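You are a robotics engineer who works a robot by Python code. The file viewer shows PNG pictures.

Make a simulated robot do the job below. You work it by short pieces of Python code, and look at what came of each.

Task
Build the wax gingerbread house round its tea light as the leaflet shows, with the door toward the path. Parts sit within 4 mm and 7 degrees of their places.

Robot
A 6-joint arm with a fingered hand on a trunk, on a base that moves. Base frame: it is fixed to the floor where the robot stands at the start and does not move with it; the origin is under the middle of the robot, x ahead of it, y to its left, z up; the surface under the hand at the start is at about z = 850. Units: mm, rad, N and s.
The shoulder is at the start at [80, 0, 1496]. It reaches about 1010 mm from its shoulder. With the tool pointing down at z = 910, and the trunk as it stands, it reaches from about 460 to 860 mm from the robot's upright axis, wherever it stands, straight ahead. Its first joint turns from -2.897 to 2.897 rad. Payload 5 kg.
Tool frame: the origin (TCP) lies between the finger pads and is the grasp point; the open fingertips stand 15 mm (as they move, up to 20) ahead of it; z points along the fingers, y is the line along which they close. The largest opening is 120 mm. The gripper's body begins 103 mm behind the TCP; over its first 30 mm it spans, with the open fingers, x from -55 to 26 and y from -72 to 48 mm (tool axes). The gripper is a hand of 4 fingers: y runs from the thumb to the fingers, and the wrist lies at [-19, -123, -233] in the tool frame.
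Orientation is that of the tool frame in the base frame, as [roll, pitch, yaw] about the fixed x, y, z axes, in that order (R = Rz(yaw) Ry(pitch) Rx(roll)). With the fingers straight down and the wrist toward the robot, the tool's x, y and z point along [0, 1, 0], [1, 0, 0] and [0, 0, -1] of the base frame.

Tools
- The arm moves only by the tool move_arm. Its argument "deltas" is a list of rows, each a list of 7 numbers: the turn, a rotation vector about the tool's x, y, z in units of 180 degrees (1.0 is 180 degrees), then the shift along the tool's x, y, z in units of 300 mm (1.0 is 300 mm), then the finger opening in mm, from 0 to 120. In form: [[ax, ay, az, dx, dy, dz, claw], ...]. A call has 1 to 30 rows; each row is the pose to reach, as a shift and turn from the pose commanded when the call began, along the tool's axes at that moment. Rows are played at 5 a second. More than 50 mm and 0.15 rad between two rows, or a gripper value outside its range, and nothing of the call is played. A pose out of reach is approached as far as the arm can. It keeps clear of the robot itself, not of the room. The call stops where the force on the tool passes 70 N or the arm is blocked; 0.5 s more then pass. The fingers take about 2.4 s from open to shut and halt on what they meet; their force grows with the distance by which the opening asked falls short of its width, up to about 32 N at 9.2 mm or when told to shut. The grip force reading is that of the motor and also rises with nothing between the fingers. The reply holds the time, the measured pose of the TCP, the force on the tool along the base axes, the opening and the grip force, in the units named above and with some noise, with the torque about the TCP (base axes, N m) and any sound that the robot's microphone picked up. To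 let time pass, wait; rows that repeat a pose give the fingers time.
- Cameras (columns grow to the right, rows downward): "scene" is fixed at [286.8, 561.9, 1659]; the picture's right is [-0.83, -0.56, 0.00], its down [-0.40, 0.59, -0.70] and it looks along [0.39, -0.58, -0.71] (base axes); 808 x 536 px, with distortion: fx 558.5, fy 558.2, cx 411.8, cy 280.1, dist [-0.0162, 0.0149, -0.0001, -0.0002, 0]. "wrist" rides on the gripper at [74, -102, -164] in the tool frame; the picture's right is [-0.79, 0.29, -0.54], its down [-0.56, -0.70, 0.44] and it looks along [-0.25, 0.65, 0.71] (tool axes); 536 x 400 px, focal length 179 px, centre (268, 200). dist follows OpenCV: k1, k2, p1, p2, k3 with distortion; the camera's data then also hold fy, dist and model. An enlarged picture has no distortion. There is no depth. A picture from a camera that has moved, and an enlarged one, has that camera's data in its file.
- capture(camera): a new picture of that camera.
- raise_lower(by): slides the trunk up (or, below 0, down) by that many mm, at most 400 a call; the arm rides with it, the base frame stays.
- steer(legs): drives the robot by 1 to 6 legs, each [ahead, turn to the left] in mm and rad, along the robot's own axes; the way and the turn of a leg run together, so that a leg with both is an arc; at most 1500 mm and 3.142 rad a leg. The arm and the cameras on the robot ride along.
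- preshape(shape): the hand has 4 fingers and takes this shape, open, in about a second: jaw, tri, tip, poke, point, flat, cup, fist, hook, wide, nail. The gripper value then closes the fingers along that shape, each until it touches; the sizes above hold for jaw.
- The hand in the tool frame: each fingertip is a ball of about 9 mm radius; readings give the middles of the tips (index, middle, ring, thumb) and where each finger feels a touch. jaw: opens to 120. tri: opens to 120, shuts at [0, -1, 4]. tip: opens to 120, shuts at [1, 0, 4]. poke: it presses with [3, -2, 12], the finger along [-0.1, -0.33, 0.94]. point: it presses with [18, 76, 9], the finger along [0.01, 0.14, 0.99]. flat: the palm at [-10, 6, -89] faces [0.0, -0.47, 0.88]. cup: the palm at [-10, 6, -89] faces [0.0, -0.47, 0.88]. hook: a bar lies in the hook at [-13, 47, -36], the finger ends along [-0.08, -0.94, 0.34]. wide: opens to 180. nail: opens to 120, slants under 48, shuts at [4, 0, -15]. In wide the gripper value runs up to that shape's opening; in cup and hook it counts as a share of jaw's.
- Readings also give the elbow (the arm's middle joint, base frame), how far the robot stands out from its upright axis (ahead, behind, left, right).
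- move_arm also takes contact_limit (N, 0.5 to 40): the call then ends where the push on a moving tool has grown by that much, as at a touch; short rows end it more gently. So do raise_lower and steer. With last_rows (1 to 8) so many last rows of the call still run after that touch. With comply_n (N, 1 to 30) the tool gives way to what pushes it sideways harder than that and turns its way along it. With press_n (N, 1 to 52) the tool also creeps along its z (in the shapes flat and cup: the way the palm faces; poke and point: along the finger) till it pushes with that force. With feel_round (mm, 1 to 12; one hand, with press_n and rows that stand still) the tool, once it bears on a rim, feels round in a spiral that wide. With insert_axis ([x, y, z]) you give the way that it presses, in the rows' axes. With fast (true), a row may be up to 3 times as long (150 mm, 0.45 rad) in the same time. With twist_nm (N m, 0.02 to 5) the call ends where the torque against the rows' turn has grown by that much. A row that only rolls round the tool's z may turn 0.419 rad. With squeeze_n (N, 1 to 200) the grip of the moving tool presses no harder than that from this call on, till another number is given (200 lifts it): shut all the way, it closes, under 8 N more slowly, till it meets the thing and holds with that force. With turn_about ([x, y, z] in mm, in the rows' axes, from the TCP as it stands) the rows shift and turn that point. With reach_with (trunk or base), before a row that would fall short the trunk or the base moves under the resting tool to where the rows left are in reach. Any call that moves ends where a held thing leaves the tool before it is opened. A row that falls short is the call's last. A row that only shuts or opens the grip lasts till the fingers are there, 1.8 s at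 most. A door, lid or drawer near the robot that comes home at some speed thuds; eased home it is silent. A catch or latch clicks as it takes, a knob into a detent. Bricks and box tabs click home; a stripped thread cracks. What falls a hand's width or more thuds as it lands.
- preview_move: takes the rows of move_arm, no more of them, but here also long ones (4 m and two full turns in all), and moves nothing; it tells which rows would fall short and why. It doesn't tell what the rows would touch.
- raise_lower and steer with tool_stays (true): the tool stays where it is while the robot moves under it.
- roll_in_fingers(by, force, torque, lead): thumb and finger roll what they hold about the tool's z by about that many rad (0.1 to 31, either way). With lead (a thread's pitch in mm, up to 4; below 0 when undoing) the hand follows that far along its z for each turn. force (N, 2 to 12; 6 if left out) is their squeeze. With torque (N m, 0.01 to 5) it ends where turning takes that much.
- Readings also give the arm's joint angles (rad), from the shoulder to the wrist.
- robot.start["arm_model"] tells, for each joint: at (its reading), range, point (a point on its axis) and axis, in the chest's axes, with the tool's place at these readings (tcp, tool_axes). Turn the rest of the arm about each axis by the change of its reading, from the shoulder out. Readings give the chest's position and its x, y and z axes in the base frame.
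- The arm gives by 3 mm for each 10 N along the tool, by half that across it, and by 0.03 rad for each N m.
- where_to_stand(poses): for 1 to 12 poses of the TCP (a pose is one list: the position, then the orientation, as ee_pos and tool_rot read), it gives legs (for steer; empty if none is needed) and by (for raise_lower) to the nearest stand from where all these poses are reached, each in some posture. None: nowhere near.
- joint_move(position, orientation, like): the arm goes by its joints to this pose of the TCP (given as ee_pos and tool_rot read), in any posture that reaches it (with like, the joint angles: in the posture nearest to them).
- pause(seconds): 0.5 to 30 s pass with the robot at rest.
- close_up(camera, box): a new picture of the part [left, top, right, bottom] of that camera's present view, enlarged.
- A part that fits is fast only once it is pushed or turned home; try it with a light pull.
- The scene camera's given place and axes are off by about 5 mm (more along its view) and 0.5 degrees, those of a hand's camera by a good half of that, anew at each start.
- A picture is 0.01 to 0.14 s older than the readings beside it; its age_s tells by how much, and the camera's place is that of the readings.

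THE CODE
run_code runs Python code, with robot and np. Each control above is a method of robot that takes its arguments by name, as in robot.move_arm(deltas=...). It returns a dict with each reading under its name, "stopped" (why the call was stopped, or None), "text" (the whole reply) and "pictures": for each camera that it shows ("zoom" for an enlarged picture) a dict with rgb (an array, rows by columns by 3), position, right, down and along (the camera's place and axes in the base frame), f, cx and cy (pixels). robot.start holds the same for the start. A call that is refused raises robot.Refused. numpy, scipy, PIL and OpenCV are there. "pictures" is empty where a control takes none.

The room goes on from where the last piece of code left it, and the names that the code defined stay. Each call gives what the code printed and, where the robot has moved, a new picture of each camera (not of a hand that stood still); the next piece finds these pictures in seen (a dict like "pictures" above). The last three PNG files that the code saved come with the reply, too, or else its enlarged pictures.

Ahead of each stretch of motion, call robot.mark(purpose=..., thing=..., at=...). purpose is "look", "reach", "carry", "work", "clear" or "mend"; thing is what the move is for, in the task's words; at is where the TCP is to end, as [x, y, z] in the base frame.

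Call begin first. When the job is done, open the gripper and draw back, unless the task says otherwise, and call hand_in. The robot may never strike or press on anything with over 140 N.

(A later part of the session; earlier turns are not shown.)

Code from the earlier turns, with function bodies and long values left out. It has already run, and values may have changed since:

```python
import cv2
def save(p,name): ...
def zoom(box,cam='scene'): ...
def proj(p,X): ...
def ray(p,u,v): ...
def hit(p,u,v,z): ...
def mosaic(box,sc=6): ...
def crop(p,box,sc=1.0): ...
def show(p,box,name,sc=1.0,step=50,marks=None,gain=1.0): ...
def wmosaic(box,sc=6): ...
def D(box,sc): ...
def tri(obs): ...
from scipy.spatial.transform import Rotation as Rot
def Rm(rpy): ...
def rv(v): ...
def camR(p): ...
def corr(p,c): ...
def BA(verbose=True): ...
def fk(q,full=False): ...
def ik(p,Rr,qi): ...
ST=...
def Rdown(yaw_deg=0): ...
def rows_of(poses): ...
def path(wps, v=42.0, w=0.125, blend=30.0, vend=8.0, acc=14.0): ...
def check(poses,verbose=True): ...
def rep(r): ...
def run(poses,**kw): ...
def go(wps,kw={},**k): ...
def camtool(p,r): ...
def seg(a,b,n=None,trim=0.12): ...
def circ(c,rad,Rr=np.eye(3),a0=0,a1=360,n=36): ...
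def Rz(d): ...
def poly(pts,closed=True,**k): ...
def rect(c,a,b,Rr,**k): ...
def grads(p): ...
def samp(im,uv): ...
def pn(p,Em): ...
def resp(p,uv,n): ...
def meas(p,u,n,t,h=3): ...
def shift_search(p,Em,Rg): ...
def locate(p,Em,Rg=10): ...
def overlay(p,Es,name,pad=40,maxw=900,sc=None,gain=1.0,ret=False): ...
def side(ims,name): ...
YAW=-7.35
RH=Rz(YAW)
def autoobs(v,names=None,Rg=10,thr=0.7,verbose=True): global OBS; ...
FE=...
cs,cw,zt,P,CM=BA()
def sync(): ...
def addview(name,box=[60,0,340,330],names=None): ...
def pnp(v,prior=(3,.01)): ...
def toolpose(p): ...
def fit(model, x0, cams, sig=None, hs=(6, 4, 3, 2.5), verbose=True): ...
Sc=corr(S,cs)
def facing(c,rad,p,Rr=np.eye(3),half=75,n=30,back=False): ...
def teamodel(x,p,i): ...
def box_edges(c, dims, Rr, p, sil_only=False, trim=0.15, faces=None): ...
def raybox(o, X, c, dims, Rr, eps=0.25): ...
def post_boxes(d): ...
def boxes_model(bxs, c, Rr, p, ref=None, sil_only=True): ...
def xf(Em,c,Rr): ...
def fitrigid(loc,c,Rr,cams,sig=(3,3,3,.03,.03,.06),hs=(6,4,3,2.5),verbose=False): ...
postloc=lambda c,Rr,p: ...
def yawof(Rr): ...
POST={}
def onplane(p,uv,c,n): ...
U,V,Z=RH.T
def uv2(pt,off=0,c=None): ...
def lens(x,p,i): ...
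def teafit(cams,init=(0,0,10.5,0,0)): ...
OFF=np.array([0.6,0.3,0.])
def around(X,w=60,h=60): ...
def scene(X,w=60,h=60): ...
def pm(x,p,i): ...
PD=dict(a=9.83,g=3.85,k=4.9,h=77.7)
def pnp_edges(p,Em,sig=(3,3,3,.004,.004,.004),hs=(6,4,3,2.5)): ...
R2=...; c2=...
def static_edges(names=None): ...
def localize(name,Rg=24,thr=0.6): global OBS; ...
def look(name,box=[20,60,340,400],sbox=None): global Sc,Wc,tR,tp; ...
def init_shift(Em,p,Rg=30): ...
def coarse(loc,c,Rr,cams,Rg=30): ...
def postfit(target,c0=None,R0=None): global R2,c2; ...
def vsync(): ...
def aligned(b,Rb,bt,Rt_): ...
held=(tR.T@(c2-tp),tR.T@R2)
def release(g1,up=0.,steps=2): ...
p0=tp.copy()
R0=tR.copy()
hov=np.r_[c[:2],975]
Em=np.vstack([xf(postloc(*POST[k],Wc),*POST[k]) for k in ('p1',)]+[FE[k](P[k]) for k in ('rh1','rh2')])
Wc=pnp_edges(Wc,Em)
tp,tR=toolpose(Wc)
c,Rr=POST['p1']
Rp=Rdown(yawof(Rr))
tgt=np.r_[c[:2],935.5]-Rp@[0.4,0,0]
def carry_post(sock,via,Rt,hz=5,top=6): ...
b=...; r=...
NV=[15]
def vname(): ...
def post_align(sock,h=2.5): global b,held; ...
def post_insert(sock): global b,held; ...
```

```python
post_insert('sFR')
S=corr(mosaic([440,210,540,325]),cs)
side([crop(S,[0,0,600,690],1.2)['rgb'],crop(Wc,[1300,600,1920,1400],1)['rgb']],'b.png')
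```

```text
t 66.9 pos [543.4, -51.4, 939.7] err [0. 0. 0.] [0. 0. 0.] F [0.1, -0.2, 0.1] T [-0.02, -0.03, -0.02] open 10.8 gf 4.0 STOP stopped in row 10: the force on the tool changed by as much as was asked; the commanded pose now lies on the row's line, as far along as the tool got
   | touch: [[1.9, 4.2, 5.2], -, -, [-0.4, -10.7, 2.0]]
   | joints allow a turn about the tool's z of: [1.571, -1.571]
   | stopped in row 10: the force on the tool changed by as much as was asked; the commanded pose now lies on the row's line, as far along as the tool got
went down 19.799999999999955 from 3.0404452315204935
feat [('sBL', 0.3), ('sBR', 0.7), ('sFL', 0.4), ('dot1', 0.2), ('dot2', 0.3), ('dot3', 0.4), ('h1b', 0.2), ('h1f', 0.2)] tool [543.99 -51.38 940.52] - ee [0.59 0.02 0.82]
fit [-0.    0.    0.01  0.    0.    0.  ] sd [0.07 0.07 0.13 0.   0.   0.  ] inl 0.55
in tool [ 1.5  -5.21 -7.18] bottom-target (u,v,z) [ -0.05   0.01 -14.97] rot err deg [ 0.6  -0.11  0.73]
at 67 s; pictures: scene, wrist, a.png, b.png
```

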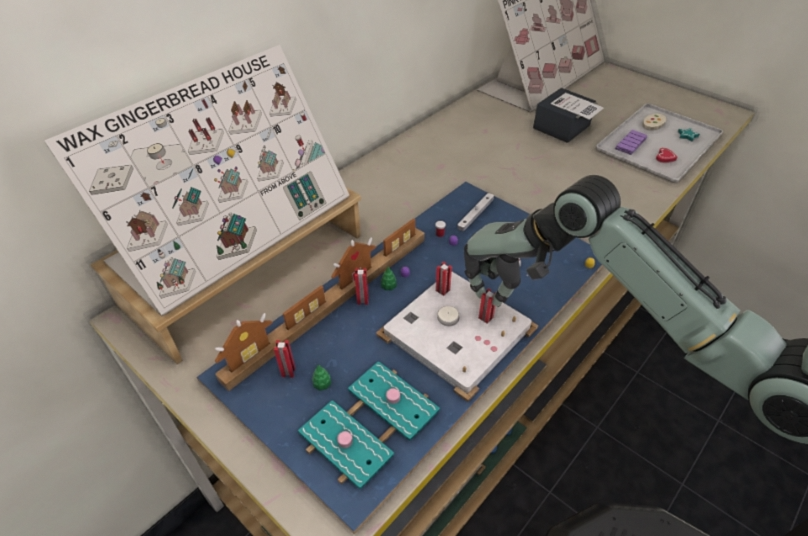

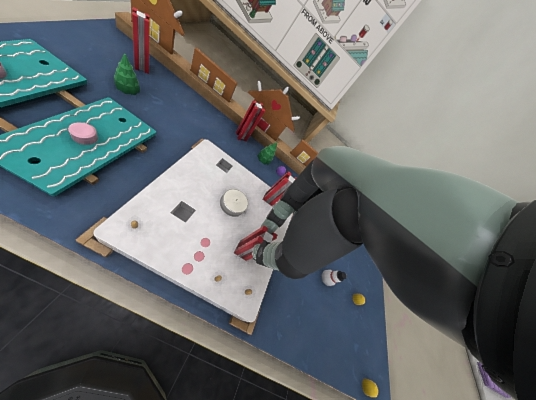

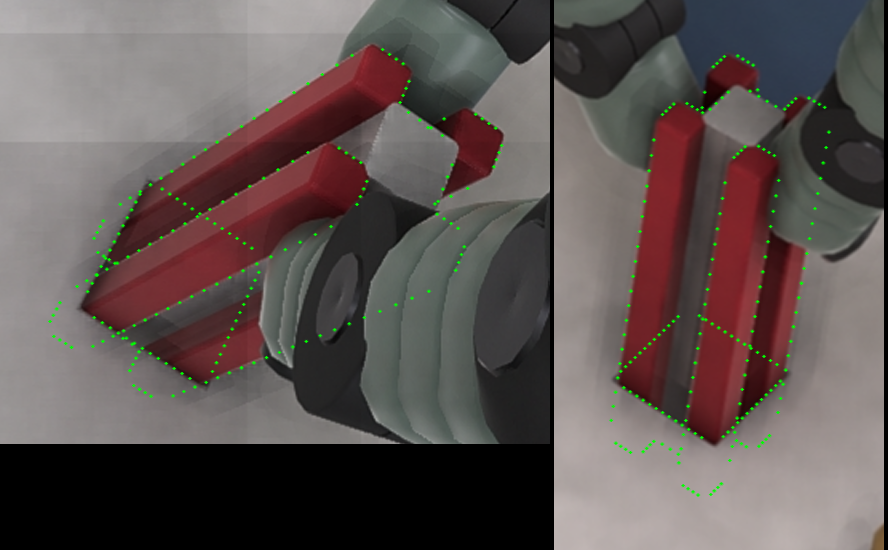

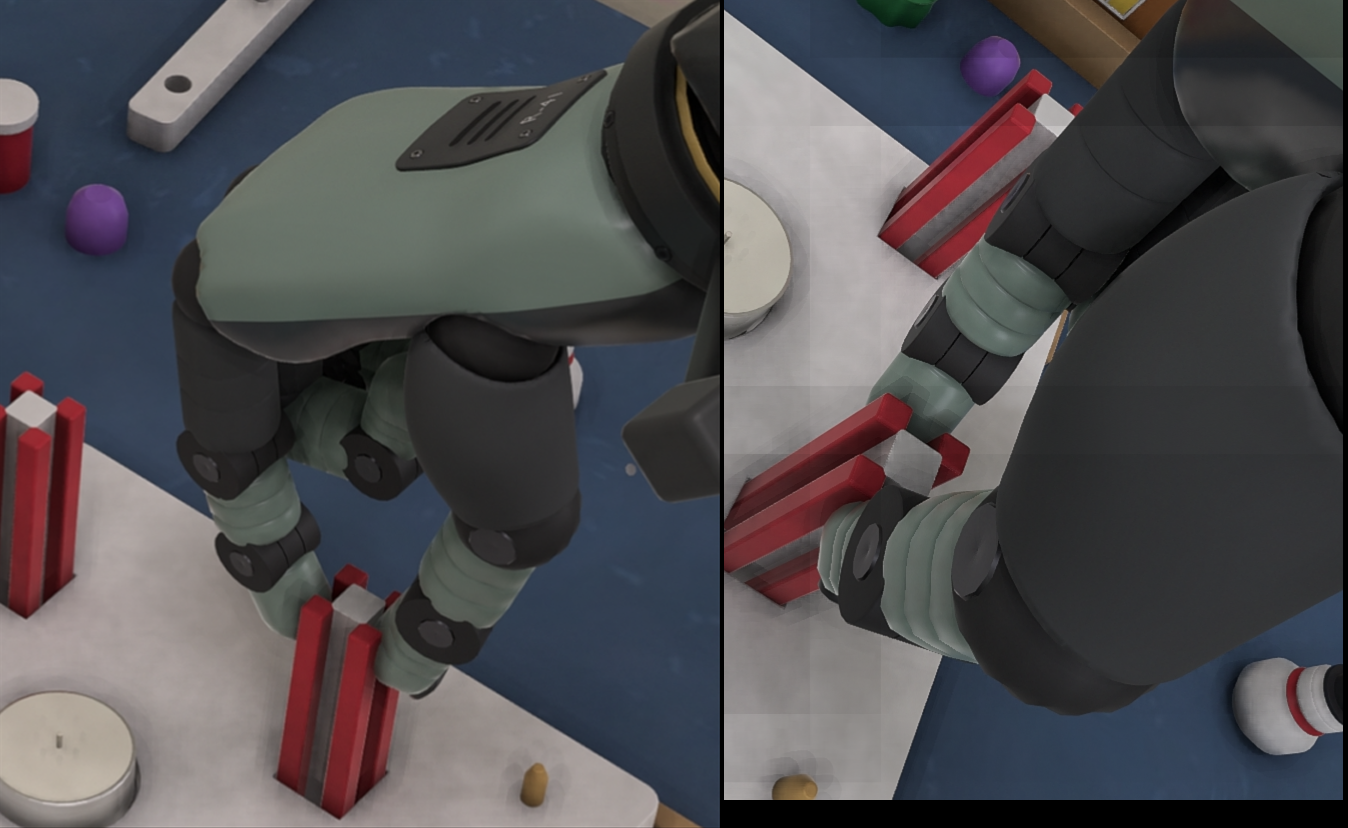

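```python
for k,a,bb in (('iDIP',(240,565),(926,308)),('iPIP',(205,467),(1015,195)),('tIP',(437,634),(868,548)),('tMP',(491,546),(975,562))):
    X,res=tri([(S,(a[0]/1.2,a[1]/1.2)),(Wc,(1300+bb[0]-724,600+bb[1]))]);print(k,tR.T@(X-tp),np.array(res))
print(ST['last']['fingertips'])
def capsules(shape,g):
    # (a,b,r) in the tool frame; g = opening
    h=g/2+9;C=[]
    xs={'tip':[1.5],'tri':[11.3,-11.3],'jaw':[8,-14,-36]}[shape]
    for x in xs:
        tip=np.array([x,h,4.5]);dip=np.array([x+(2.5 if shape=='tip' else 0),h+9.5,-15]);pip=np.array([x+(6 if shape=='tip' else 1.5),h*0.85+22,-44]);mcp=np.array([12 if x>0 else x,30,-92])
        C+=[(tip,dip,9.5),(dip,pip,11),(pip,mcp,12),(dip-[5,0,0],dip+[5,0,0],10)]
    tip=np.array([0,-h,3]);ip=np.array([-1,-h-12,-21]);mp=np.array([1,-h*0.8-27,-60]);cm=np.array([0,-50,-110])
    C+=[(tip,ip,9.5),(ip,mp,12),(mp,cm,19),(ip-[5,0,0],ip+[5,0,0],11)]
    for x in {'tip':[-12,-33],'tri':[-33],'jaw':[]}[shape]:
        C+=[(np.array([x,-4,-56]),np.array([x,12,-45]),10),(np.array([x,12,-45]),np.array([x,40,-55]),11),(np.array([x,40,-55]),np.array([x,30,-92]),12)]
    C+=[(np.array([-35,25,-105]),np.array([8,25,-105]),22),(np.array([-15,20,-110]),np.array([-19,-123,-233]),42),(np.array([74,-102,-164]),np.array([60,-110,-180]),22)]
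    return C
def clearance(shape,g,p,Rr,cloud):
    Xl=(cloud-p)@Rr;best=(1e9,None,None)
    for i,(a,b_,rad) in enumerate(capsules(shape,g)):
        d=b_-a;t=np.clip((Xl-a)@d/(d@d),0,1);ds=np.linalg.norm(Xl-a-t[:,None]*d,axis=1)-rad
        if ds.min()<best[0]: best=(round(float(ds.min()),1),i,cloud[ds.argmin()].round(0))
    return best
O=P['sWell']*[1,1,0]
def H(u,v,z): return O+u*U+v*V+[0,0,z]
def cyl_cloud(a,b_,rad,n=8):
    a=np.array(a,float);b_=np.array(b_,float);d=(b_-a)/np.linalg.norm(b_-a);e1=np.cross(d,[0.3,0.9,0.1]);e1/=np.linalg.norm(e1);e2=np.cross(d,e1)
    return np.array([a+(b_-a)*t+rad*(np.cos(q)*e1+np.sin(q)*e2) for t in np.linspace(0,1,n) for q in np.linspace(0,2*np.pi,12,endpoint=False)])
def gable_cloud(u,v,z0):
    pts=[]
    for dv in np.arange(-56,56.1,2):
        top=min(106.8,106.8-(abs(dv)-9)*0.882)
        for z in np.r_[np.arange(0 if abs(dv)<39.3 else 64,top,3),top]:
            for du in (-3,3): pts.append(H(u+du,v+dv,z0+z))
    pts=[np.array(pts),cyl_cloud(H(u,v,z0+106),H(u,v,z0+118.5),3)]+[cyl_cloud(H(u,v+s*37.6,z0+81.3),H(u,v+s*48,z0+93.1),3) for s in (1,-1)]
    return np.vstack(pts)
GD=gable_cloud(195.6,41,863.3);GB=gable_cloud(195.6,291.4,863.3)
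for k,cl in (('p3',GD),('p4',GB)):
  c,Rr=POST[k]
  for lean,pit in ((0,0),(0,10),(0,15),(-15,0),(-25,0),(-15,10),(-20,10),(15,0)):
    Rp=Rdown(yawof(Rr))@rv([0,np.radians(lean),0])@rv([np.radians(-pit),0,0]);p=np.r_[c[:2],931.5]-Rp@[1,0,4]
    q,e=ik(p,Rp,ST['q']);print(k,lean,pit,(RH.T@-Rp[:,2]),clearance('tip',30,p,Rp,cl),q,round(e,1))
```

```text
iDIP [ 11.56  22.59 -11.28] [0.42 0.42]
iPIP [ 14.31  33.09 -39.04] [0.07 0.07]
tIP [ 10.03 -30.58 -20.38] [0.45 0.45]
tMP [ 11.13 -41.63 -55.65] [0.49 0.49]
[[1.5, 11.1, 4.8], [-11.2, -4.3, -63.0], [-33.3, -6.4, -72.9], [0.1, -18.9, 2.2]]
p3 0 0 [0. 0. 1.] (-8.2, 12, array([792.,   7., 982.])) [ 0.1   0.56  0.    1.11  0.43 -1.18 -0.76] 0.0
p3 0 10 [-0.13 -0.12  0.98] (-5.2, 12, array([791.,   6., 982.])) [ 0.14  0.48  0.    1.18  0.6  -1.07 -0.87] 0.0
p3 0 15 [-0.19 -0.17  0.97] (-2.3, 12, array([791.,   6., 982.])) [ 0.16  0.44  0.    1.2   0.7  -1.02 -0.95] 0.0
p3 -15 0 [-0.17  0.19  0.97] (1.5, 3, array([797.,  49., 951.])) [ 0.01  0.45  0.    1.28  0.2  -1.08 -0.73] 0.0
p3 -25 0 [-0.28  0.32  0.91] (4.0, 3, array([797.,  49., 951.])) [-0.05  0.39  0.    1.35  0.03 -0.98 -0.7 ] 0.0
p3 -15 10 [-0.3   0.07  0.95] (5.5, 3, array([797.,  50., 954.])) [ 0.06  0.38  0.    1.34  0.39 -0.95 -0.88] 0.0
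p3 -20 10 [-0.35  0.14  0.93] (6.7, 3, array([797.,  51., 955.])) [ 0.04  0.35  0.    1.37  0.32 -0.9  -0.88] 0.0
p3 15 0 [ 0.17 -0.19  0.97] (-10.3, 12, array([796.,  -1., 970.])) [ 0.17  0.72  0.    0.8   0.65 -1.23 -0.82] 0.0
p4 0 0 [0. 0. 1.] (11.8, 10, array([824., 251., 982.])) [-0.24  0.62  0.    1.01  0.23 -1.02 -0.39] 0.0
p4 0 10 [-0.13 -0.11  0.98] (22.6, 3, array([822., 242., 956.])) [-0.22  0.5   0.    1.14  0.34 -0.88 -0.47] 0.0
p4 0 15 [-0.2  -0.17  0.97] (24.3, 3, array([821., 240., 959.])) [-0.21  0.46  0.    1.17  0.41 -0.8  -0.53] 0.0
p4 -15 0 [-0.17  0.2   0.97] (14.9, 13, array([824., 251., 982.])) [-0.34  0.56  0.    1.1  -0.07 -0.98 -0.31] 0.0
p4 -25 0 [-0.27  0.32  0.91] (17.5, 13, array([823., 253., 982.])) [-0.41  0.54  0.    1.11 -0.29 -0.94 -0.23] 0.0
p4 -15 10 [-0.3   0.08  0.95] (26.7, 3, array([822., 246., 956.])) [-0.31  0.45  0.    1.21  0.03 -0.82 -0.39] 0.0
p4 -20 10 [-0.35  0.14  0.93] (28.1, 3, array([822., 248., 956.])) [-0.35  0.44  0.    1.22 -0.08 -0.79 -0.35] 0.0
p4 15 0 [ 0.17 -0.2   0.97] (7.6, 12, array([819., 208., 958.])) [-0.15  0.71  0.    0.8   0.53 -1.04 -0.5 ] 0.0
at 67 s; pictures: none, as the robot has not moved
```

```python
c,Rr=POST['p3'];Rp=Rdown(yawof(Rr))@rv([0,np.radians(-22),0])@rv([np.radians(-8),0,0]);g3=np.r_[c[:2],931.5]-Rp@[1,-1,4]
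print([clearance('tip',30,g3+[0,0,h],Rp,GD)[0] for h in range(0,60,5)])
Rpl=Rz(90+YAW-yawof(Rr))@Rp;print(ik(P['sBL']+[0,0,80],Rpl,ST['q']),ik(P['sBL']+[0,0,55],Rpl,ST['q']))
robot.mark(purpose='clear',thing='corner post',at=(tp+[0,0,45]).tolist())
vsync();p0=tp.copy();R0=tR.copy()
r=run([(p0+R0@[0,-1.5,0],R0,32)]);print(r['fingertips'])
robot.mark(purpose='reach',thing='corner post',at=g3.tolist())
r=go([(p0+[0,0,60],R0,34),(g3+[-25,0,70],Rp,31),(g3+[0,0,32],Rp,31)],blend=25);print(r['fingertips'])
look(vname(),[20,30,340,400],around(c-[0,0,20],90,110))
c2,R2=fitrigid(postloc,c,Rr,[Wc,Sc],sig=(2,2,.3,.002,.002,.03),verbose=True);print(c2-c,tp-g3)
side([overlay(p,[xf(postloc(c2,R2,p),c2,R2)],'',maxw=600,pad=160,ret=True) for p in (Wc,Sc)],'a.png')
```

```text
[5.7, 5.9, 7.3, 7.7, 8.4, 9.7, 11.3, 13.3, 16.2, 19.6, 23.5, 27.6]
(array([ 0.24,  0.32,  0.  ,  1.51,  0.82, -1.56, -1.73]), np.float64(4.138846283818279e-11)) (array([ 0.24,  0.31,  0.  ,  1.44,  0.82, -1.51, -1.78]), np.float64(2.874247753940321e-13))
t 67.6 pos [541.6, -51.8, 939.7] err [-0.9 -0.5 -0.9] [0.06 0.01 0.03] F [-0.2, 0.0, 0.6] T [0.02, 0.0, 0.02] open 12.4 gf 0.2 
   | touch: [-, -, -, [0.3, -11.8, 0.1]]
   | joints allow a turn about the tool's z of: [1.571, -1.571]
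[[2.2, 12.3, 5.1], [-11.2, -4.3, -63.0], [-33.3, -6.4, -72.9], [0.2, -20.2, 3.0]]
t 70.9 pos [759.7, 30.2, 967.8] err [ 0.1 -0.2  0.1] [-0.01 -0.2  -0.13] F [-0.5, -0.1, -0.1] T [-0.02, -0.03, 0.03] open 30.6 gf 0.0 
   | joints allow a turn about the tool's z of: [2.618, -1.745]
[[0.8, 24.9, 4.4], [-10.7, -4.7, -56.9], [-32.7, -8.0, -65.5], [0.0, -26.5, 3.7]]
feat [('sBL', 0.0), ('h1b', 0.0)] tool [760.11  30.38 967.95] - ee [0.41 0.18 0.15]
fit [-0.41  0.49  0.49 -0.   -0.   -0.01] sd [0.06 0.04 0.06 0.   0.   0.  ] inl 0.85
[-0.41  0.49  0.49] [ 0.53  0.   32.27]
at 71 s; pictures: scene, wrist, a.png
```

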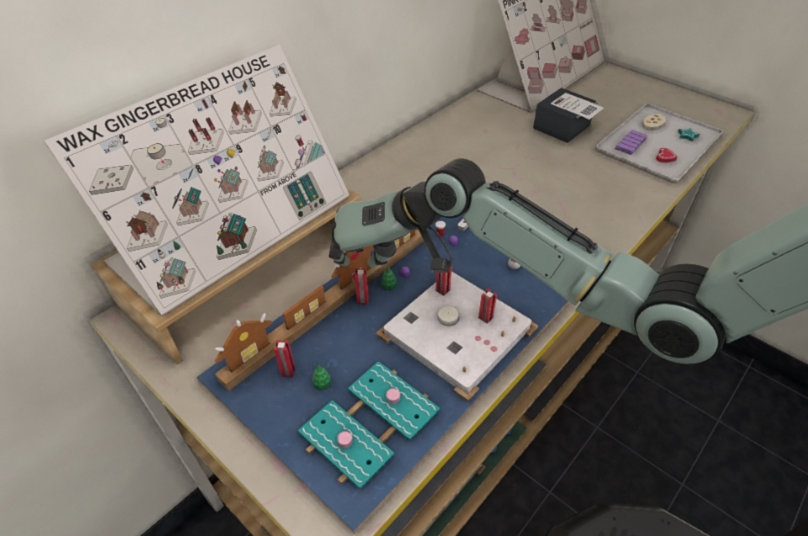

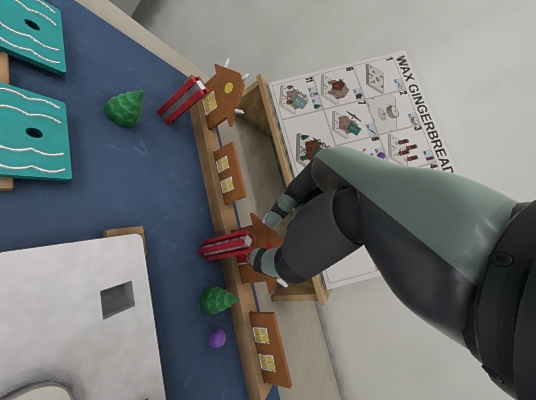

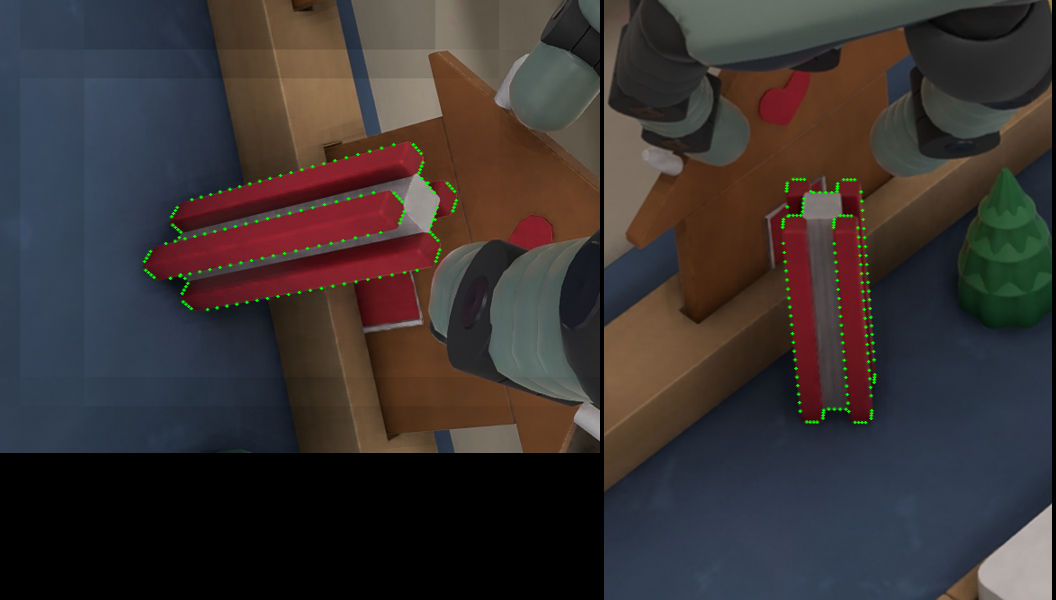

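```python
vsync();g3=g3+(c2-c)*[1,1,0]
r=go([(g3,Rp,31)],kw=dict(contact_limit=2.5),v=8,vend=5)
if not r['stopped']:
    r=run([(g3,Rp,0)],squeeze_n=6);print(r['fingertips'])
    hc,hR=Rp.T@(c2-g3)+[0.5,-2.5,0],Rp.T@R2
    if 6<r['opening']<24:
        Rpl=Rz(90+YAW-yawof(R2))@Rp
        hov=P['sBL']+[0,0,6+77.7]-Rpl@hc
        robot.mark(purpose='carry',thing='corner post',at=(hov-[0,0,21]).tolist())
        r=go([(g3+[-4,0,25],Rp,0),(g3+[-35,0,62],Rz(10)@Rp,0),(hov+[0,0,25],Rpl,0),(hov,Rpl,0)],blend=18);print(r['fingertips'])
        look(vname(),sbox=around(P['sBL']+[0,0,40],80,90))
        b=postfit(P['sBL'],tp+tR@hc,tR@hR@Rz(-90))
```

```text
t 72.7 pos [758.6, 29.9, 933.8] err [-0.6 -1.  -1.9] [-0.04 -0.15  0.37] F [0.3, -0.3, -0.5] T [0.0, 0.02, -0.01] open 30.6 gf 0.1 
   | joints allow a turn about the tool's z of: [2.443, -1.571]
t 74.2 pos [758.1, 30.1, 934.0] err [-1.1 -0.8 -1.7] [-0.04 -0.15  0.37] F [0.7, -0.7, 1.2] T [0.01, -0.04, -0.02] open 11.0 gf 6.5 
   | mean force: [0.03, 0.05, 0.24]
   | touch: [[0.9, 8.0, 4.8], -, -, [-1.1, -10.5, 5.2]]
   | joints allow a turn about the tool's z of: [2.443, -1.571]
[[2.3, 14.5, 6.5], [-10.8, -5.6, -61.6], [-32.8, -8.1, -71.8], [0.0, -19.5, 4.5]]
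t 76.8 pos [649.8, 30.0, 962.1] err [-0.7 -0.8 -1.1] [-0.05  0.    0.38] F [0.3, -0.7, -0.1] T [0.0, -0.02, 0.0] open 10.9 gf 6.3 
   | touch: [[1.3, 9.0, 4.8], -, -, [-0.3, -10.2, 5.3]]
   | joints allow a turn about the tool's z of: [3.84, -1.047]
[[1.6, 14.1, 5.3], [-11.1, -3.2, -70.5], [-34.5, -5.0, -78.2], [0.0, -19.5, 4.5]]
feat [('sBL', 0.2), ('sFL', 0.6), ('dot1', 0.3), ('dot2', 0.1), ('dot3', 0.0), ('h1b', 0.1), ('h1f', 0.2), ('h2b', 0.1), ('h2f', 0.1)] tool [649.57  29.62 962.19] - ee [-0.23 -0.38  0.09]
fit [-0.01  0.02 -0.01 -0.   -0.    0.  ] sd [0.06 0.07 0.05 0.   0.   0.  ] inl 0.62
in tool [-3.9  -0.29 -5.1 ] bottom-target (u,v,z) [0.3  3.12 5.47] rot err deg [1.84 0.21 5.93]
at 77 s; pictures: scene, wrist, a.png
```

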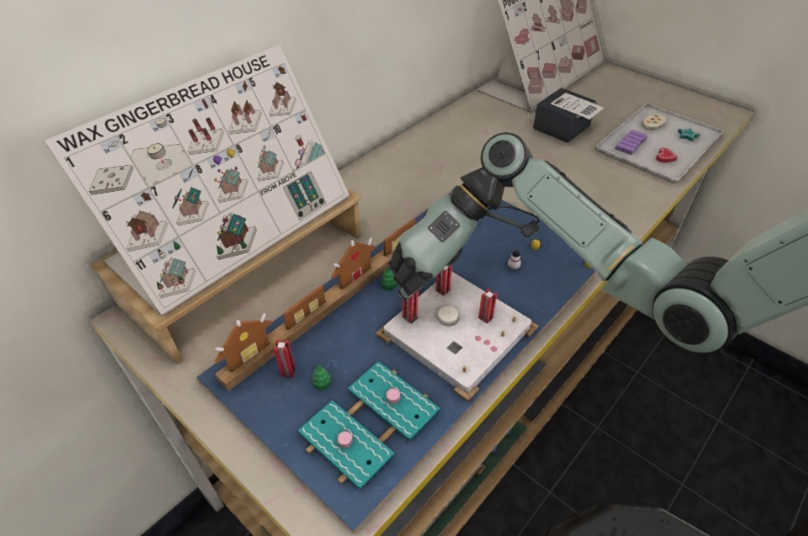

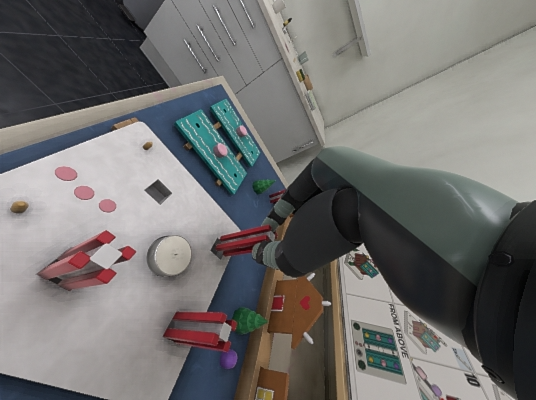

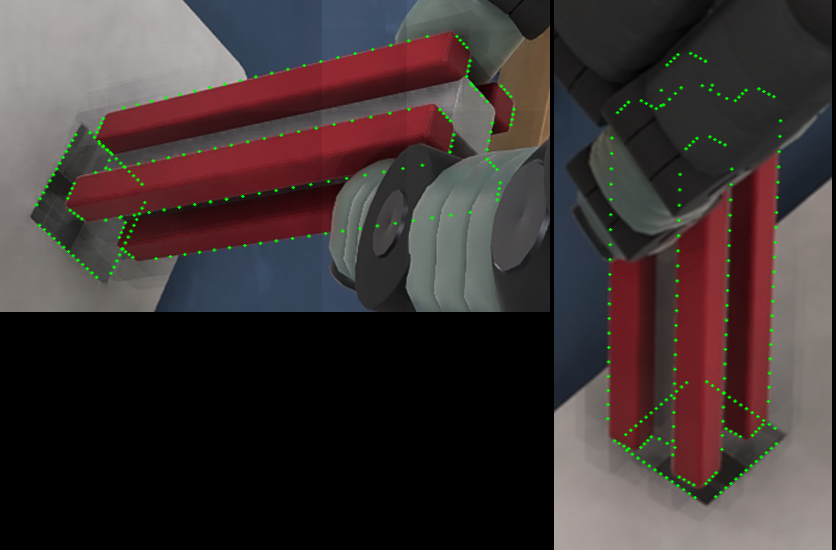

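```python
post_align('sBL')
if np.linalg.norm((b-P['sBL'])[:2])<1.5 and abs(yawof(R2)-YAW)<2: post_insert('sBL')
```

```text
t 77.8 pos [649.0, 29.5, 958.1] err [ 0.1  0.5 -1.1] [ 0.12 -0.06 -0.36] F [0.5, -1.3, -0.4] T [0.0, -0.03, 0.02] open 10.9 gf 6.2 
   | touch: [[1.0, 8.7, 5.1], -, -, [-1.0, -10.5, 5.3]]
   | joints allow a turn about the tool's z of: [3.84, -1.222]
feat [('sFL', 0.5), ('dot1', 0.2), ('dot2', 0.1), ('dot3', 0.0), ('h1b', 0.1), ('h1f', 0.2), ('h2b', 0.1), ('h2f', 0.1)] tool [648.78  28.76 958.61] - ee [-0.22 -0.74  0.51]
fit [-0. -0.  0.  0. -0. -0.] sd [0.05 0.05 0.04 0.   0.   0.  ] inl 0.61
in tool [-3.96 -0.28 -5.03] bottom-target (u,v,z) [-0.04 -0.07  1.85] rot err deg [ 0.16  0.03 -0.9 ]
t 80.5 pos [647.3, 29.5, 940.4] err [0. 0. 0.] [0. 0. 0.] F [0.3, -0.6, 1.5] T [0.04, 0.0, 0.04] open 10.9 gf 6.1 STOP stopped in row 10: the force on the tool changed by as much as was asked; the commanded pose now lies on the row's line, as far along as the tool got
   | touch: [[0.7, 9.3, 5.9], -, -, [-1.6, -10.7, 4.9]]
   | joints allow a turn about the tool's z of: [4.189, -1.571]
   | stopped in row 10: the force on the tool changed by as much as was asked; the commanded pose now lies on the row's line, as far along as the tool got
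went down 17.700000000000045 from 1.8488037589723945
feat [('sFL', 0.6), ('dot1', 0.3), ('dot2', 0.2), ('dot3', 0.1), ('h1b', 0.1), ('h1f', 0.2), ('h2b', 0.1), ('h2f', 0.2)] tool [648.59  28.67 941.06] - ee [ 1.29 -0.83  0.66]
fit [0.07 0.05 1.36 0.   0.   0.01] sd [0.08 0.07 0.09 0.   0.   0.  ] inl 0.37
in tool [-5.77  0.47 -8.66] bottom-target (u,v,z) [ -0.15  -0.03 -11.6 ] rot err deg [-0.    0.22  0.98]
at 80 s; pictures: scene, wrist, a.png
```

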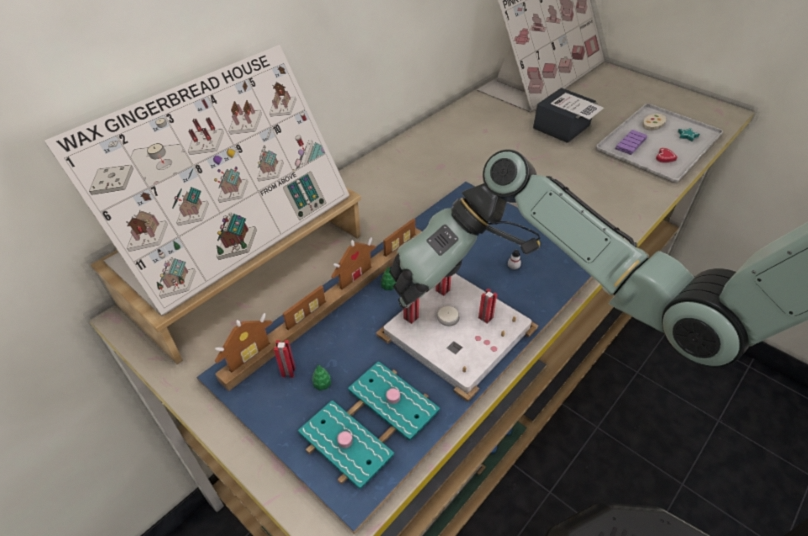

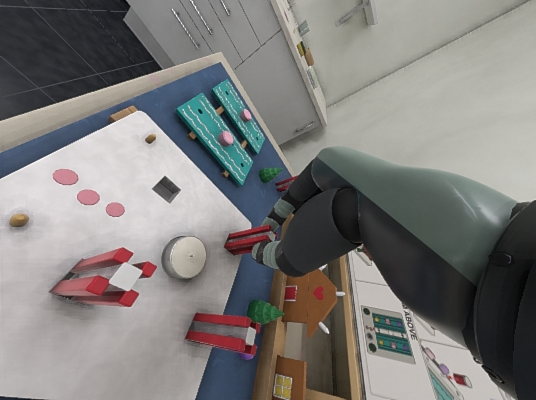

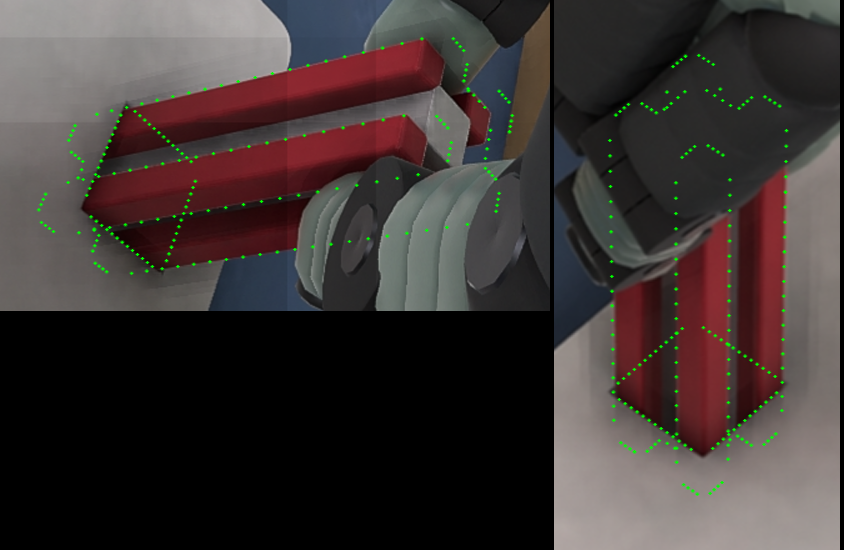

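```python
def let_go(g,thing,back=45):
    robot.mark(purpose='clear',thing=thing,at=(tp-tR[:,2]*back).tolist())
    vsync();r=run([(tp.copy(),tR.copy(),g)]);return r
r=let_go(32,'corner post');p0=tp.copy();R0=tR.copy()
c,Rr=POST['p4'];Rp=Rdown(yawof(Rr))@rv([np.radians(-4),0,0]);g4=np.r_[c[:2],931.5]-Rp@[1,-1.5,4]
print([clearance('tip',34,g4+[0,0,h],Rp,GB)[0] for h in range(0,60,10)])
robot.mark(purpose='reach',thing='corner post',at=g4.tolist())
r=go([(p0+[0,0,55],R0,34),(g4+[-25,-15,65],Rp,34),(g4+[0,0,28],Rp,34)],blend=25)
look(vname(),[20,30,340,400],around(c-[0,0,20],90,110))
c2,R2=fitrigid(postloc,coarse(postloc,c,Rr,[Wc],12),Rr,[Wc,Sc],sig=(2,2,.3,.002,.002,.03),verbose=True);print(c2-c,tp-g4)
side([overlay(p,[xf(postloc(c2,R2,p),c2,R2)],'',maxw=450,pad=100,ret=True) for p in (Wc,Sc)],'a.png')
```

```text
t 82.2 pos [647.6, 29.5, 939.9] err [-1.   0.8 -1.2] [ 0.06 -0.21 -0.01] F [-0.1, 0.3, 0.7] T [0.01, 0.02, -0.04] open 29.1 gf 0.0 
   | mean force: [0.04, 0.06, 0.47]
   | joints allow a turn about the tool's z of: [4.189, -1.571]
[15.4, 18.1, 18.2, 19.3, 21.4, 26.2]
t 85.3 pos [764.6, 232.8, 963.2] err [-0.3  2.  -0.4] [-0.07  0.11  0.01] F [-0.2, -0.2, 0.4] T [0.02, 0.0, -0.02] open 32.8 gf 0.0 
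   | joints allow a turn about the tool's z of: [1.745, -0.873]
feat [('h2b', 0.0)] tool [765.16 232.72 964.73] - ee [ 0.56 -0.08  1.53]
fit [-0.46  0.15 -1.   -0.   -0.   -0.01] sd [0.06 0.03 0.11 0.   0.   0.  ] inl 0.78
[ 0.35 -0.31 -0.92] [ 0.27  1.93 29.14]
at 85 s; pictures: scene, wrist, a.png
```

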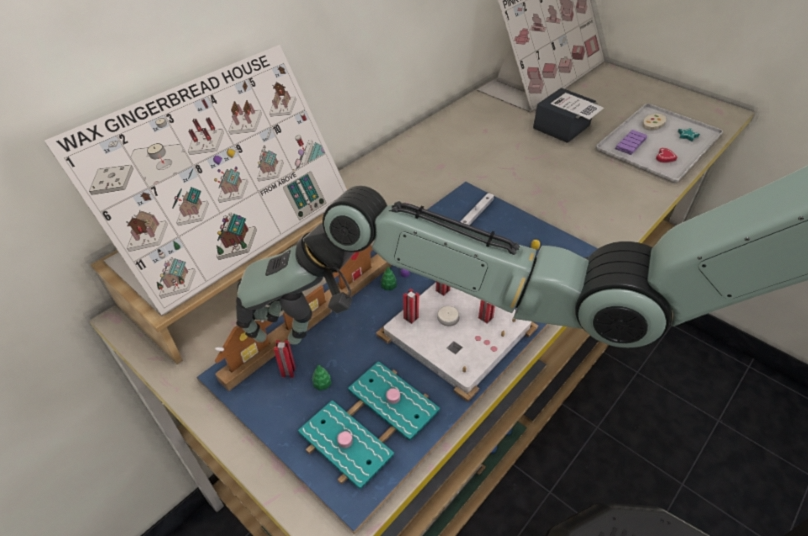

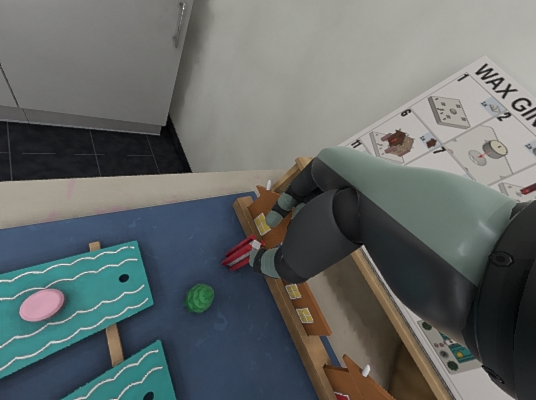

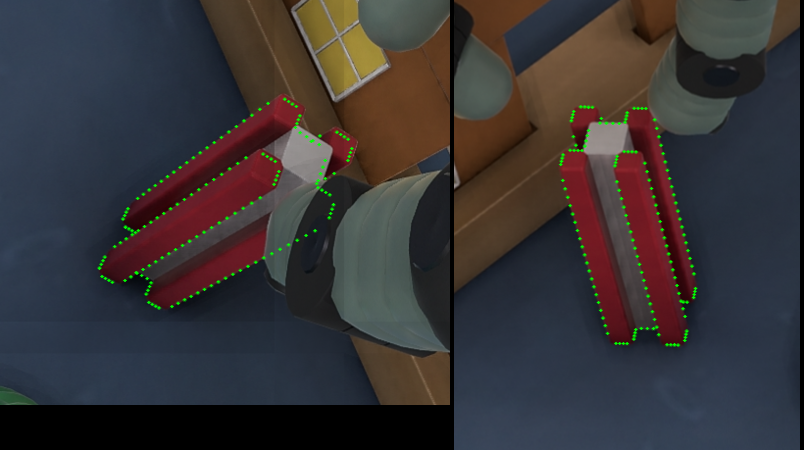

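```python
vsync();ST['p'][2]-=1.3
r=go([(g4,Rp,34)],v=10,vend=5)
r=run([(g4,Rp,0)],squeeze_n=6);print(r['fingertips'])
hc,hR=Rp.T@(c-g4)+[0.5,-2,0],Rp.T@Rr
if 6<r['opening']<24:
    Rpl=Rz(YAW-yawof(Rr))@Rp
    hov=P['sFL']+[0,0,6+77.7]-Rpl@hc
    robot.mark(purpose='carry',thing='corner post',at=(hov-[0,0,21]).tolist())
    r=go([(g4+[-5,0,75],Rp,0),(hov+[15,20,38],Rpl,0),(hov,Rpl,0)],blend=25);print(r['fingertips'])
    look(vname(),sbox=around(P['sFL']+[0,0,40],80,90))
    b=postfit(P['sFL'],tp+tR@hc,tR@hR)
```

```text
t 86.7 pos [763.9, 230.9, 934.3] err [-1.   0.1 -1.3] [0.12 0.03 0.3 ] F [1.1, -0.2, -0.2] T [0.0, 0.02, 0.01] open 32.8 gf 0.1 
   | joints allow a turn about the tool's z of: [1.571, -0.698]
t 88.4 pos [763.8, 230.8, 934.4] err [-1.1  0.  -1.2] [0.12 0.03 0.3 ] F [0.1, 0.4, -0.3] T [0.01, -0.02, -0.02] open 15.9 gf 3.1 
   | mean force: [-0.04, -0.14, -0.07]
   | touch: [[3.1, 9.3, 1.8], -, -, [0.6, -8.8, 4.3]]
   | joints allow a turn about the tool's z of: [1.571, -0.698]
[[1.0, 14.9, 3.7], [-12.9, -4.0, -63.2], [-32.9, -8.8, -72.5], [-0.1, -14.8, 3.0]]
t 91.3 pos [553.9, 38.4, 961.5] err [ 0.  -0.4 -2. ] [-0.14 -0.2   0.26] F [0.2, 0.1, 0.5] T [-0.02, -0.02, 0.03] open 11.9 gf 2.9 
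   | touch: [[1.7, 9.5, 3.0], -, -, [2.2, -6.9, 4.5]]
   | joints allow a turn about the tool's z of: [1.396, -1.92]
[[2.2, 16.4, 5.7], [-10.9, -4.0, -64.6], [-33.2, -7.3, -73.8], [0.3, -15.6, 3.9]]
feat [('dot1', 0.1), ('dot2', 0.0), ('dot3', 0.1), ('h1b', 0.1), ('h1f', 0.2), ('h2b', 0.1)] tool [554.66  38.49 961.56] - ee [0.76 0.09 0.06]
fit [-1.62  1.13  1.71  0.01 -0.03  0.09] sd [0.1  0.12 0.17 0.   0.   0.  ] inl 0.35
in tool [ 0.78 -2.82 -2.35] bottom-target (u,v,z) [5.19 1.29 1.  ] rot err deg [ 1.36 -3.19  9.35]
at 91 s; pictures: scene, wrist, a.png
```

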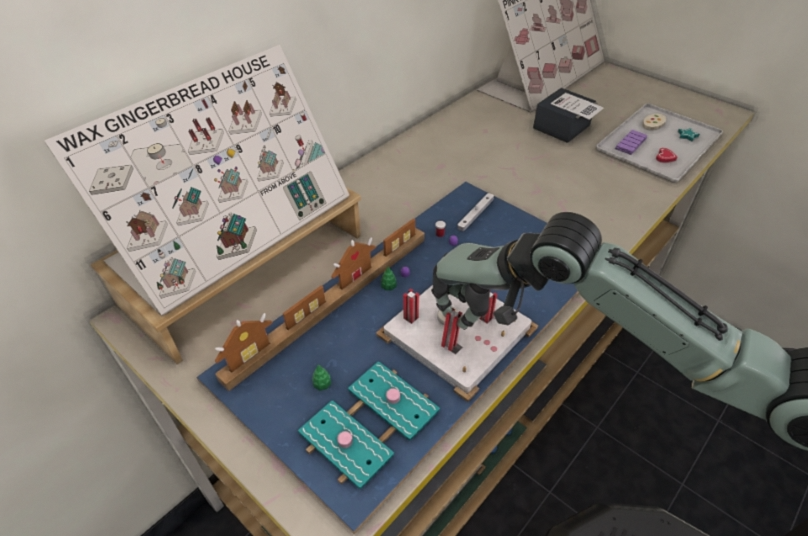

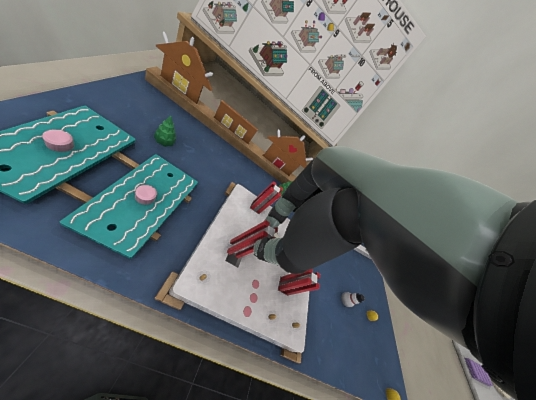

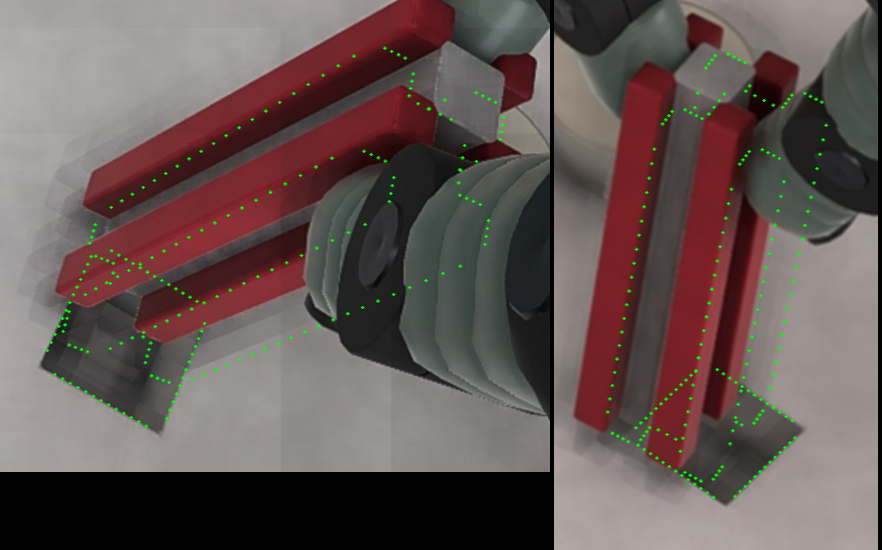

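```python
def score(Em,p):
    u,n,t=pn(p,Em);return np.sqrt(np.minimum(resp(p,u,n),25)).mean()
def postfit(target,c0=None,R0=None,search=True):
    global c2,R2
    c2,R2=c0,R0
    if search:
        best=[]
        for ax in np.radians([-6,-3,0,3,6]):
          for ay in np.radians([-9,-6,-3,0,3,6,9]):
            Rr=rv(ax*U+ay*V)@R0;c=coarse(postloc,c0,Rr,[Wc,Sc],24)
            best.append((sum(score(xf(postloc(c,Rr,p),c,Rr),p) for p in (Wc,Sc)),c,Rr))
        best.sort(key=lambda t:-t[0]);res=[]
        for _,c,Rr in best[:5]:
            for it in range(2): c,Rr=fitrigid(postloc,c,Rr,[Wc,Sc],sig=(3,3,3,.03,.03,.05))
            res.append((sum(score(xf(postloc(c,Rr,p),c,Rr),p) for p in (Wc,Sc)),c,Rr))
        _,c2,R2=max(res,key=lambda t:t[0])
    c2,R2=fitrigid(postloc,c2,R2,[Wc,Sc],sig=(3,3,3,.03,.03,.05),verbose=True)
    b=c2-R2[:,2]*PD['h'];print('in tool',tR.T@(c2-tp),'bottom-target (u,v,z)',RH.T@(b-target),'rot err deg',np.degrees(Rot.from_matrix(RH.T@R2).as_rotvec()))
    side([overlay(p,[xf(postloc(c2,R2,p),c2,R2),rect(target,20.75,20.75,RH)],'',maxw=500,pad=30,ret=True) for p in (Wc,Sc)],'a.png')
    return b
b=postfit(P['sFL'],tp+tR@[0.5,2,-6],tR@hR)
```

```text
fit [ 0. -0. -0.  0.  0.  0.] sd [0.06 0.07 0.1  0.   0.   0.  ] inl 0.76
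in tool [-0.07  4.29 -6.28] bottom-target (u,v,z) [7.96 6.45 5.72] rot err deg [ 6.02 -0.52  8.29]
at 91 s; pictures: a.png
```

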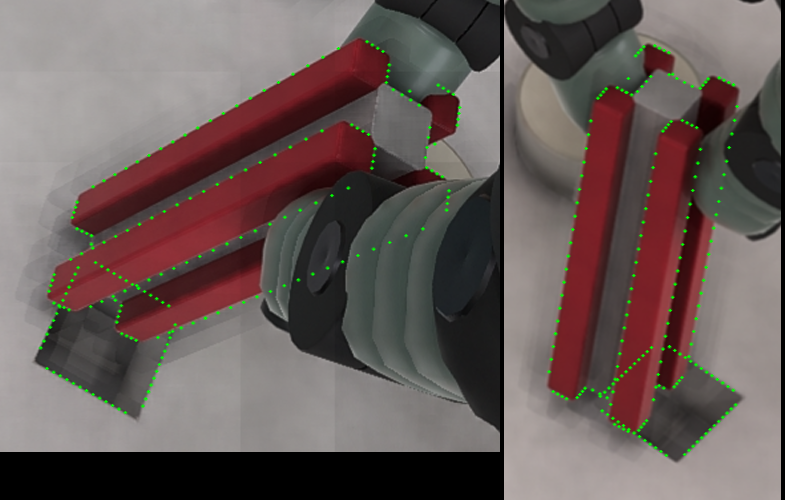

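```python
def post_align(sock,h=2.5):
    global held,b
    vsync();p1,R1=aligned(b,R2,P[sock]+[0,0,h],RH);held=(tR.T@(c2-tp),tR.T@R2)
    r=go([(p1,R1,0)],v=12,vend=4,w=0.06);print(r['fingertips'])
    look(vname(),sbox=around(P[sock]+[0,0,40],80,90))
    b=postfit(P[sock],tp+tR@held[0],tR@held[1])
def post_insert(sock):
    h=(b-P[sock])[2]
    vsync();p1,R1=aligned(b,R2,P[sock]+[0,0,max(h-0.7,1.0)],RH);z0=tp[2]
    r=run([(p1+[0,0,-d],R1,0) for d in (0,0.8,2.5,5,9,13,16,18,19.5,21)],contact_limit=3)
    look(vname(),sbox=around(P[sock]+[0,0,40],80,90));print('went down',z0-tp[2],'from',h)
    c,Rr=P[sock]+[0,0,62.3],RH
    side([overlay(p,[xf(postloc(c,Rr,p),c,Rr)],'',maxw=450,pad=30,ret=True) for p in (Wc,Sc)],'a.png')
post_align('sFL',3)
if np.linalg.norm((b-P['sFL'])[:2])<1.5 and np.degrees(Rot.from_matrix(RH.T@R2).magnitude())<2: post_insert('sFL')
```

```text
t 92.4 pos [546.1, 41.4, 960.7] err [-0.9  0.3  1.4] [ 0.01 -0.06 -0.04] F [1.1, 0.8, -0.1] T [0.04, 0.01, -0.01] open 11.9 gf 3.6 
   | touch: [[2.9, 12.9, 5.6], -, -, [0.0, -7.1, 4.4]]
   | joints allow a turn about the tool's z of: [1.222, -1.92]
[[2.2, 16.4, 5.7], [-11.1, -4.0, -63.3], [-32.9, -7.2, -72.7], [0.3, -15.6, 3.9]]
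feat [('sFR', 1.1), ('dot1', 0.4), ('dot2', 0.3), ('dot3', 0.3), ('h1b', 0.4), ('h1f', 0.3), ('h2b', 0.3)] tool [547.77  41.73 960.46] - ee [ 1.67  0.33 -0.24]
fit [ 0. -0. -0.  0.  0. -0.] sd [0.1  0.14 0.17 0.   0.   0.  ] inl 0.74
in tool [-0.55  3.79 -5.64] bottom-target (u,v,z) [ 1.32 -0.5   3.56] rot err deg [-0.53 -0.91 -3.52]
at 92 s; pictures: scene, wrist, a.png
```

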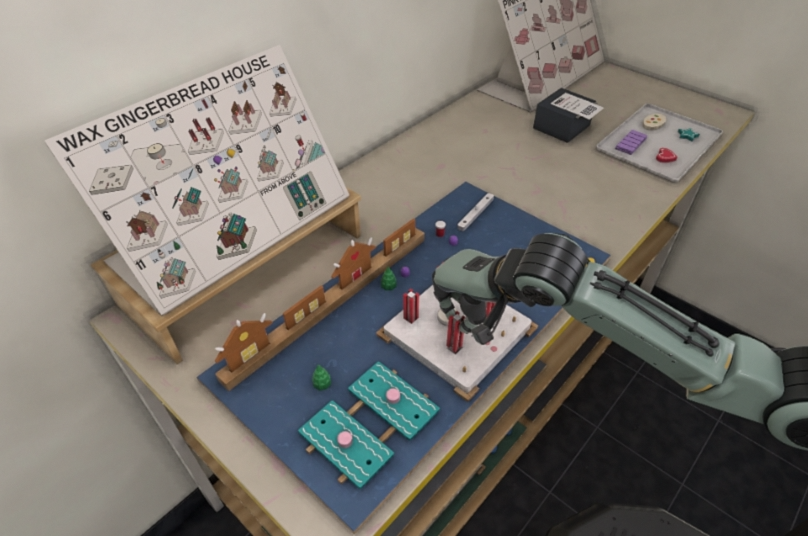

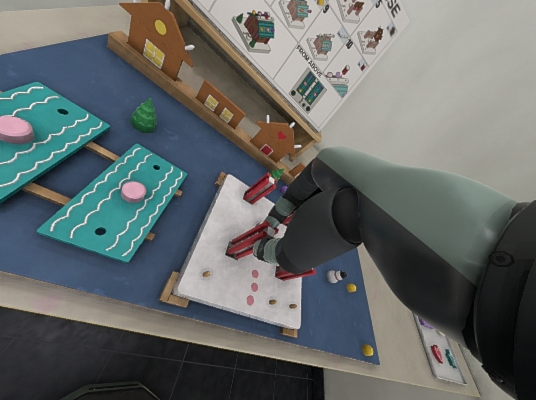

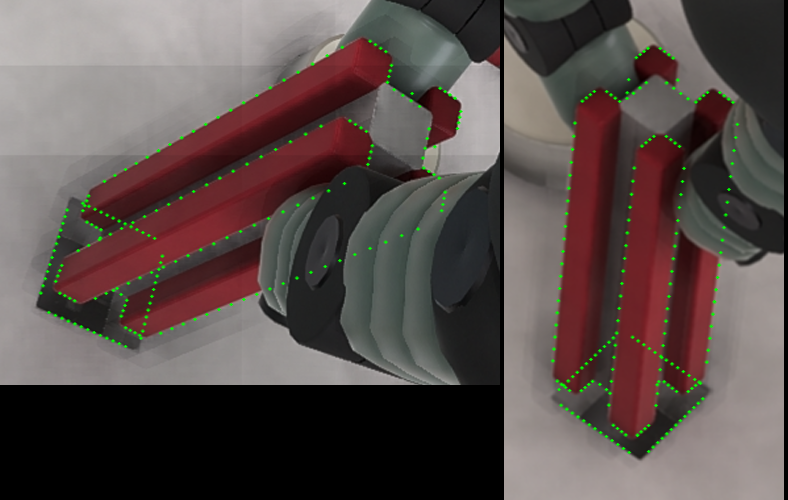

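```python
for k in ('sBL','sBR','sFR','sWell'): FE.pop(k)
Wc,got=localize('W%d'%NV[0]);Wc=pnp_edges(Wc,static_edges(),sig=(1,1,1,.002,.002,.002),hs=(3,2.5));tp,tR=toolpose(Wc);print(got,tp)
b=postfit(P['sFL'],c2,R2,False)
post_align('sFL',1.8)
if np.linalg.norm((b-P['sFL'])[:2])<1.2 and np.degrees(Rot.from_matrix(RH.T@R2).magnitude())<2: post_insert('sFL')
```

```text
fit [ 0.09 -0.17  0.11  0.    0.    0.  ] sd [0.16 0.12 0.09 0.   0.   0.  ] inl 0.76
[('dot1', 0.1), ('dot2', 0.1), ('dot3', 0.2), ('h1b', 0.3), ('h1f', 0.5), ('h2b', 0.2)] [547.95  41.53 960.28]
fit [-0.03  0.04  0.12  0.    0.   -0.  ] sd [0.1  0.14 0.17 0.   0.   0.  ] inl 0.74
in tool [-0.39  3.53 -5.99] bottom-target (u,v,z) [ 1.24 -0.42  3.68] rot err deg [-0.51 -0.88 -3.56]
t 93.3 pos [546.3, 40.2, 958.6] err [-1.4 -0.9  0.1] [-0.31  0.18  0.1 ] F [0.1, -0.5, -0.2] T [0.0, -0.02, -0.03] open 11.9 gf 3.1 
   | touch: [[1.7, 12.0, 4.5], -, -, [-1.0, -6.7, 3.9]]
   | joints allow a turn about the tool's z of: [1.222, -1.92]
[[2.2, 16.4, 5.7], [-11.1, -4.0, -63.3], [-32.9, -7.2, -72.7], [0.3, -15.6, 3.9]]
feat [('sFL', 0.6), ('dot1', 0.1), ('dot2', 0.2), ('dot3', 0.2), ('h1b', 0.2), ('h1f', 0.4), ('h2b', 0.1)] tool [547.45  40.54 958.33] - ee [ 1.15  0.34 -0.27]
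fit [ 0. -0. -0.  0.  0.  0.] sd [0.1  0.13 0.17 0.   0.   0.  ] inl 0.75
in tool [-0.57  3.48 -5.85] bottom-target (u,v,z) [-0.19 -1.25  1.55] rot err deg [-0.35 -0.04  0.61]
at 93 s; pictures: scene, wrist, a.png
```

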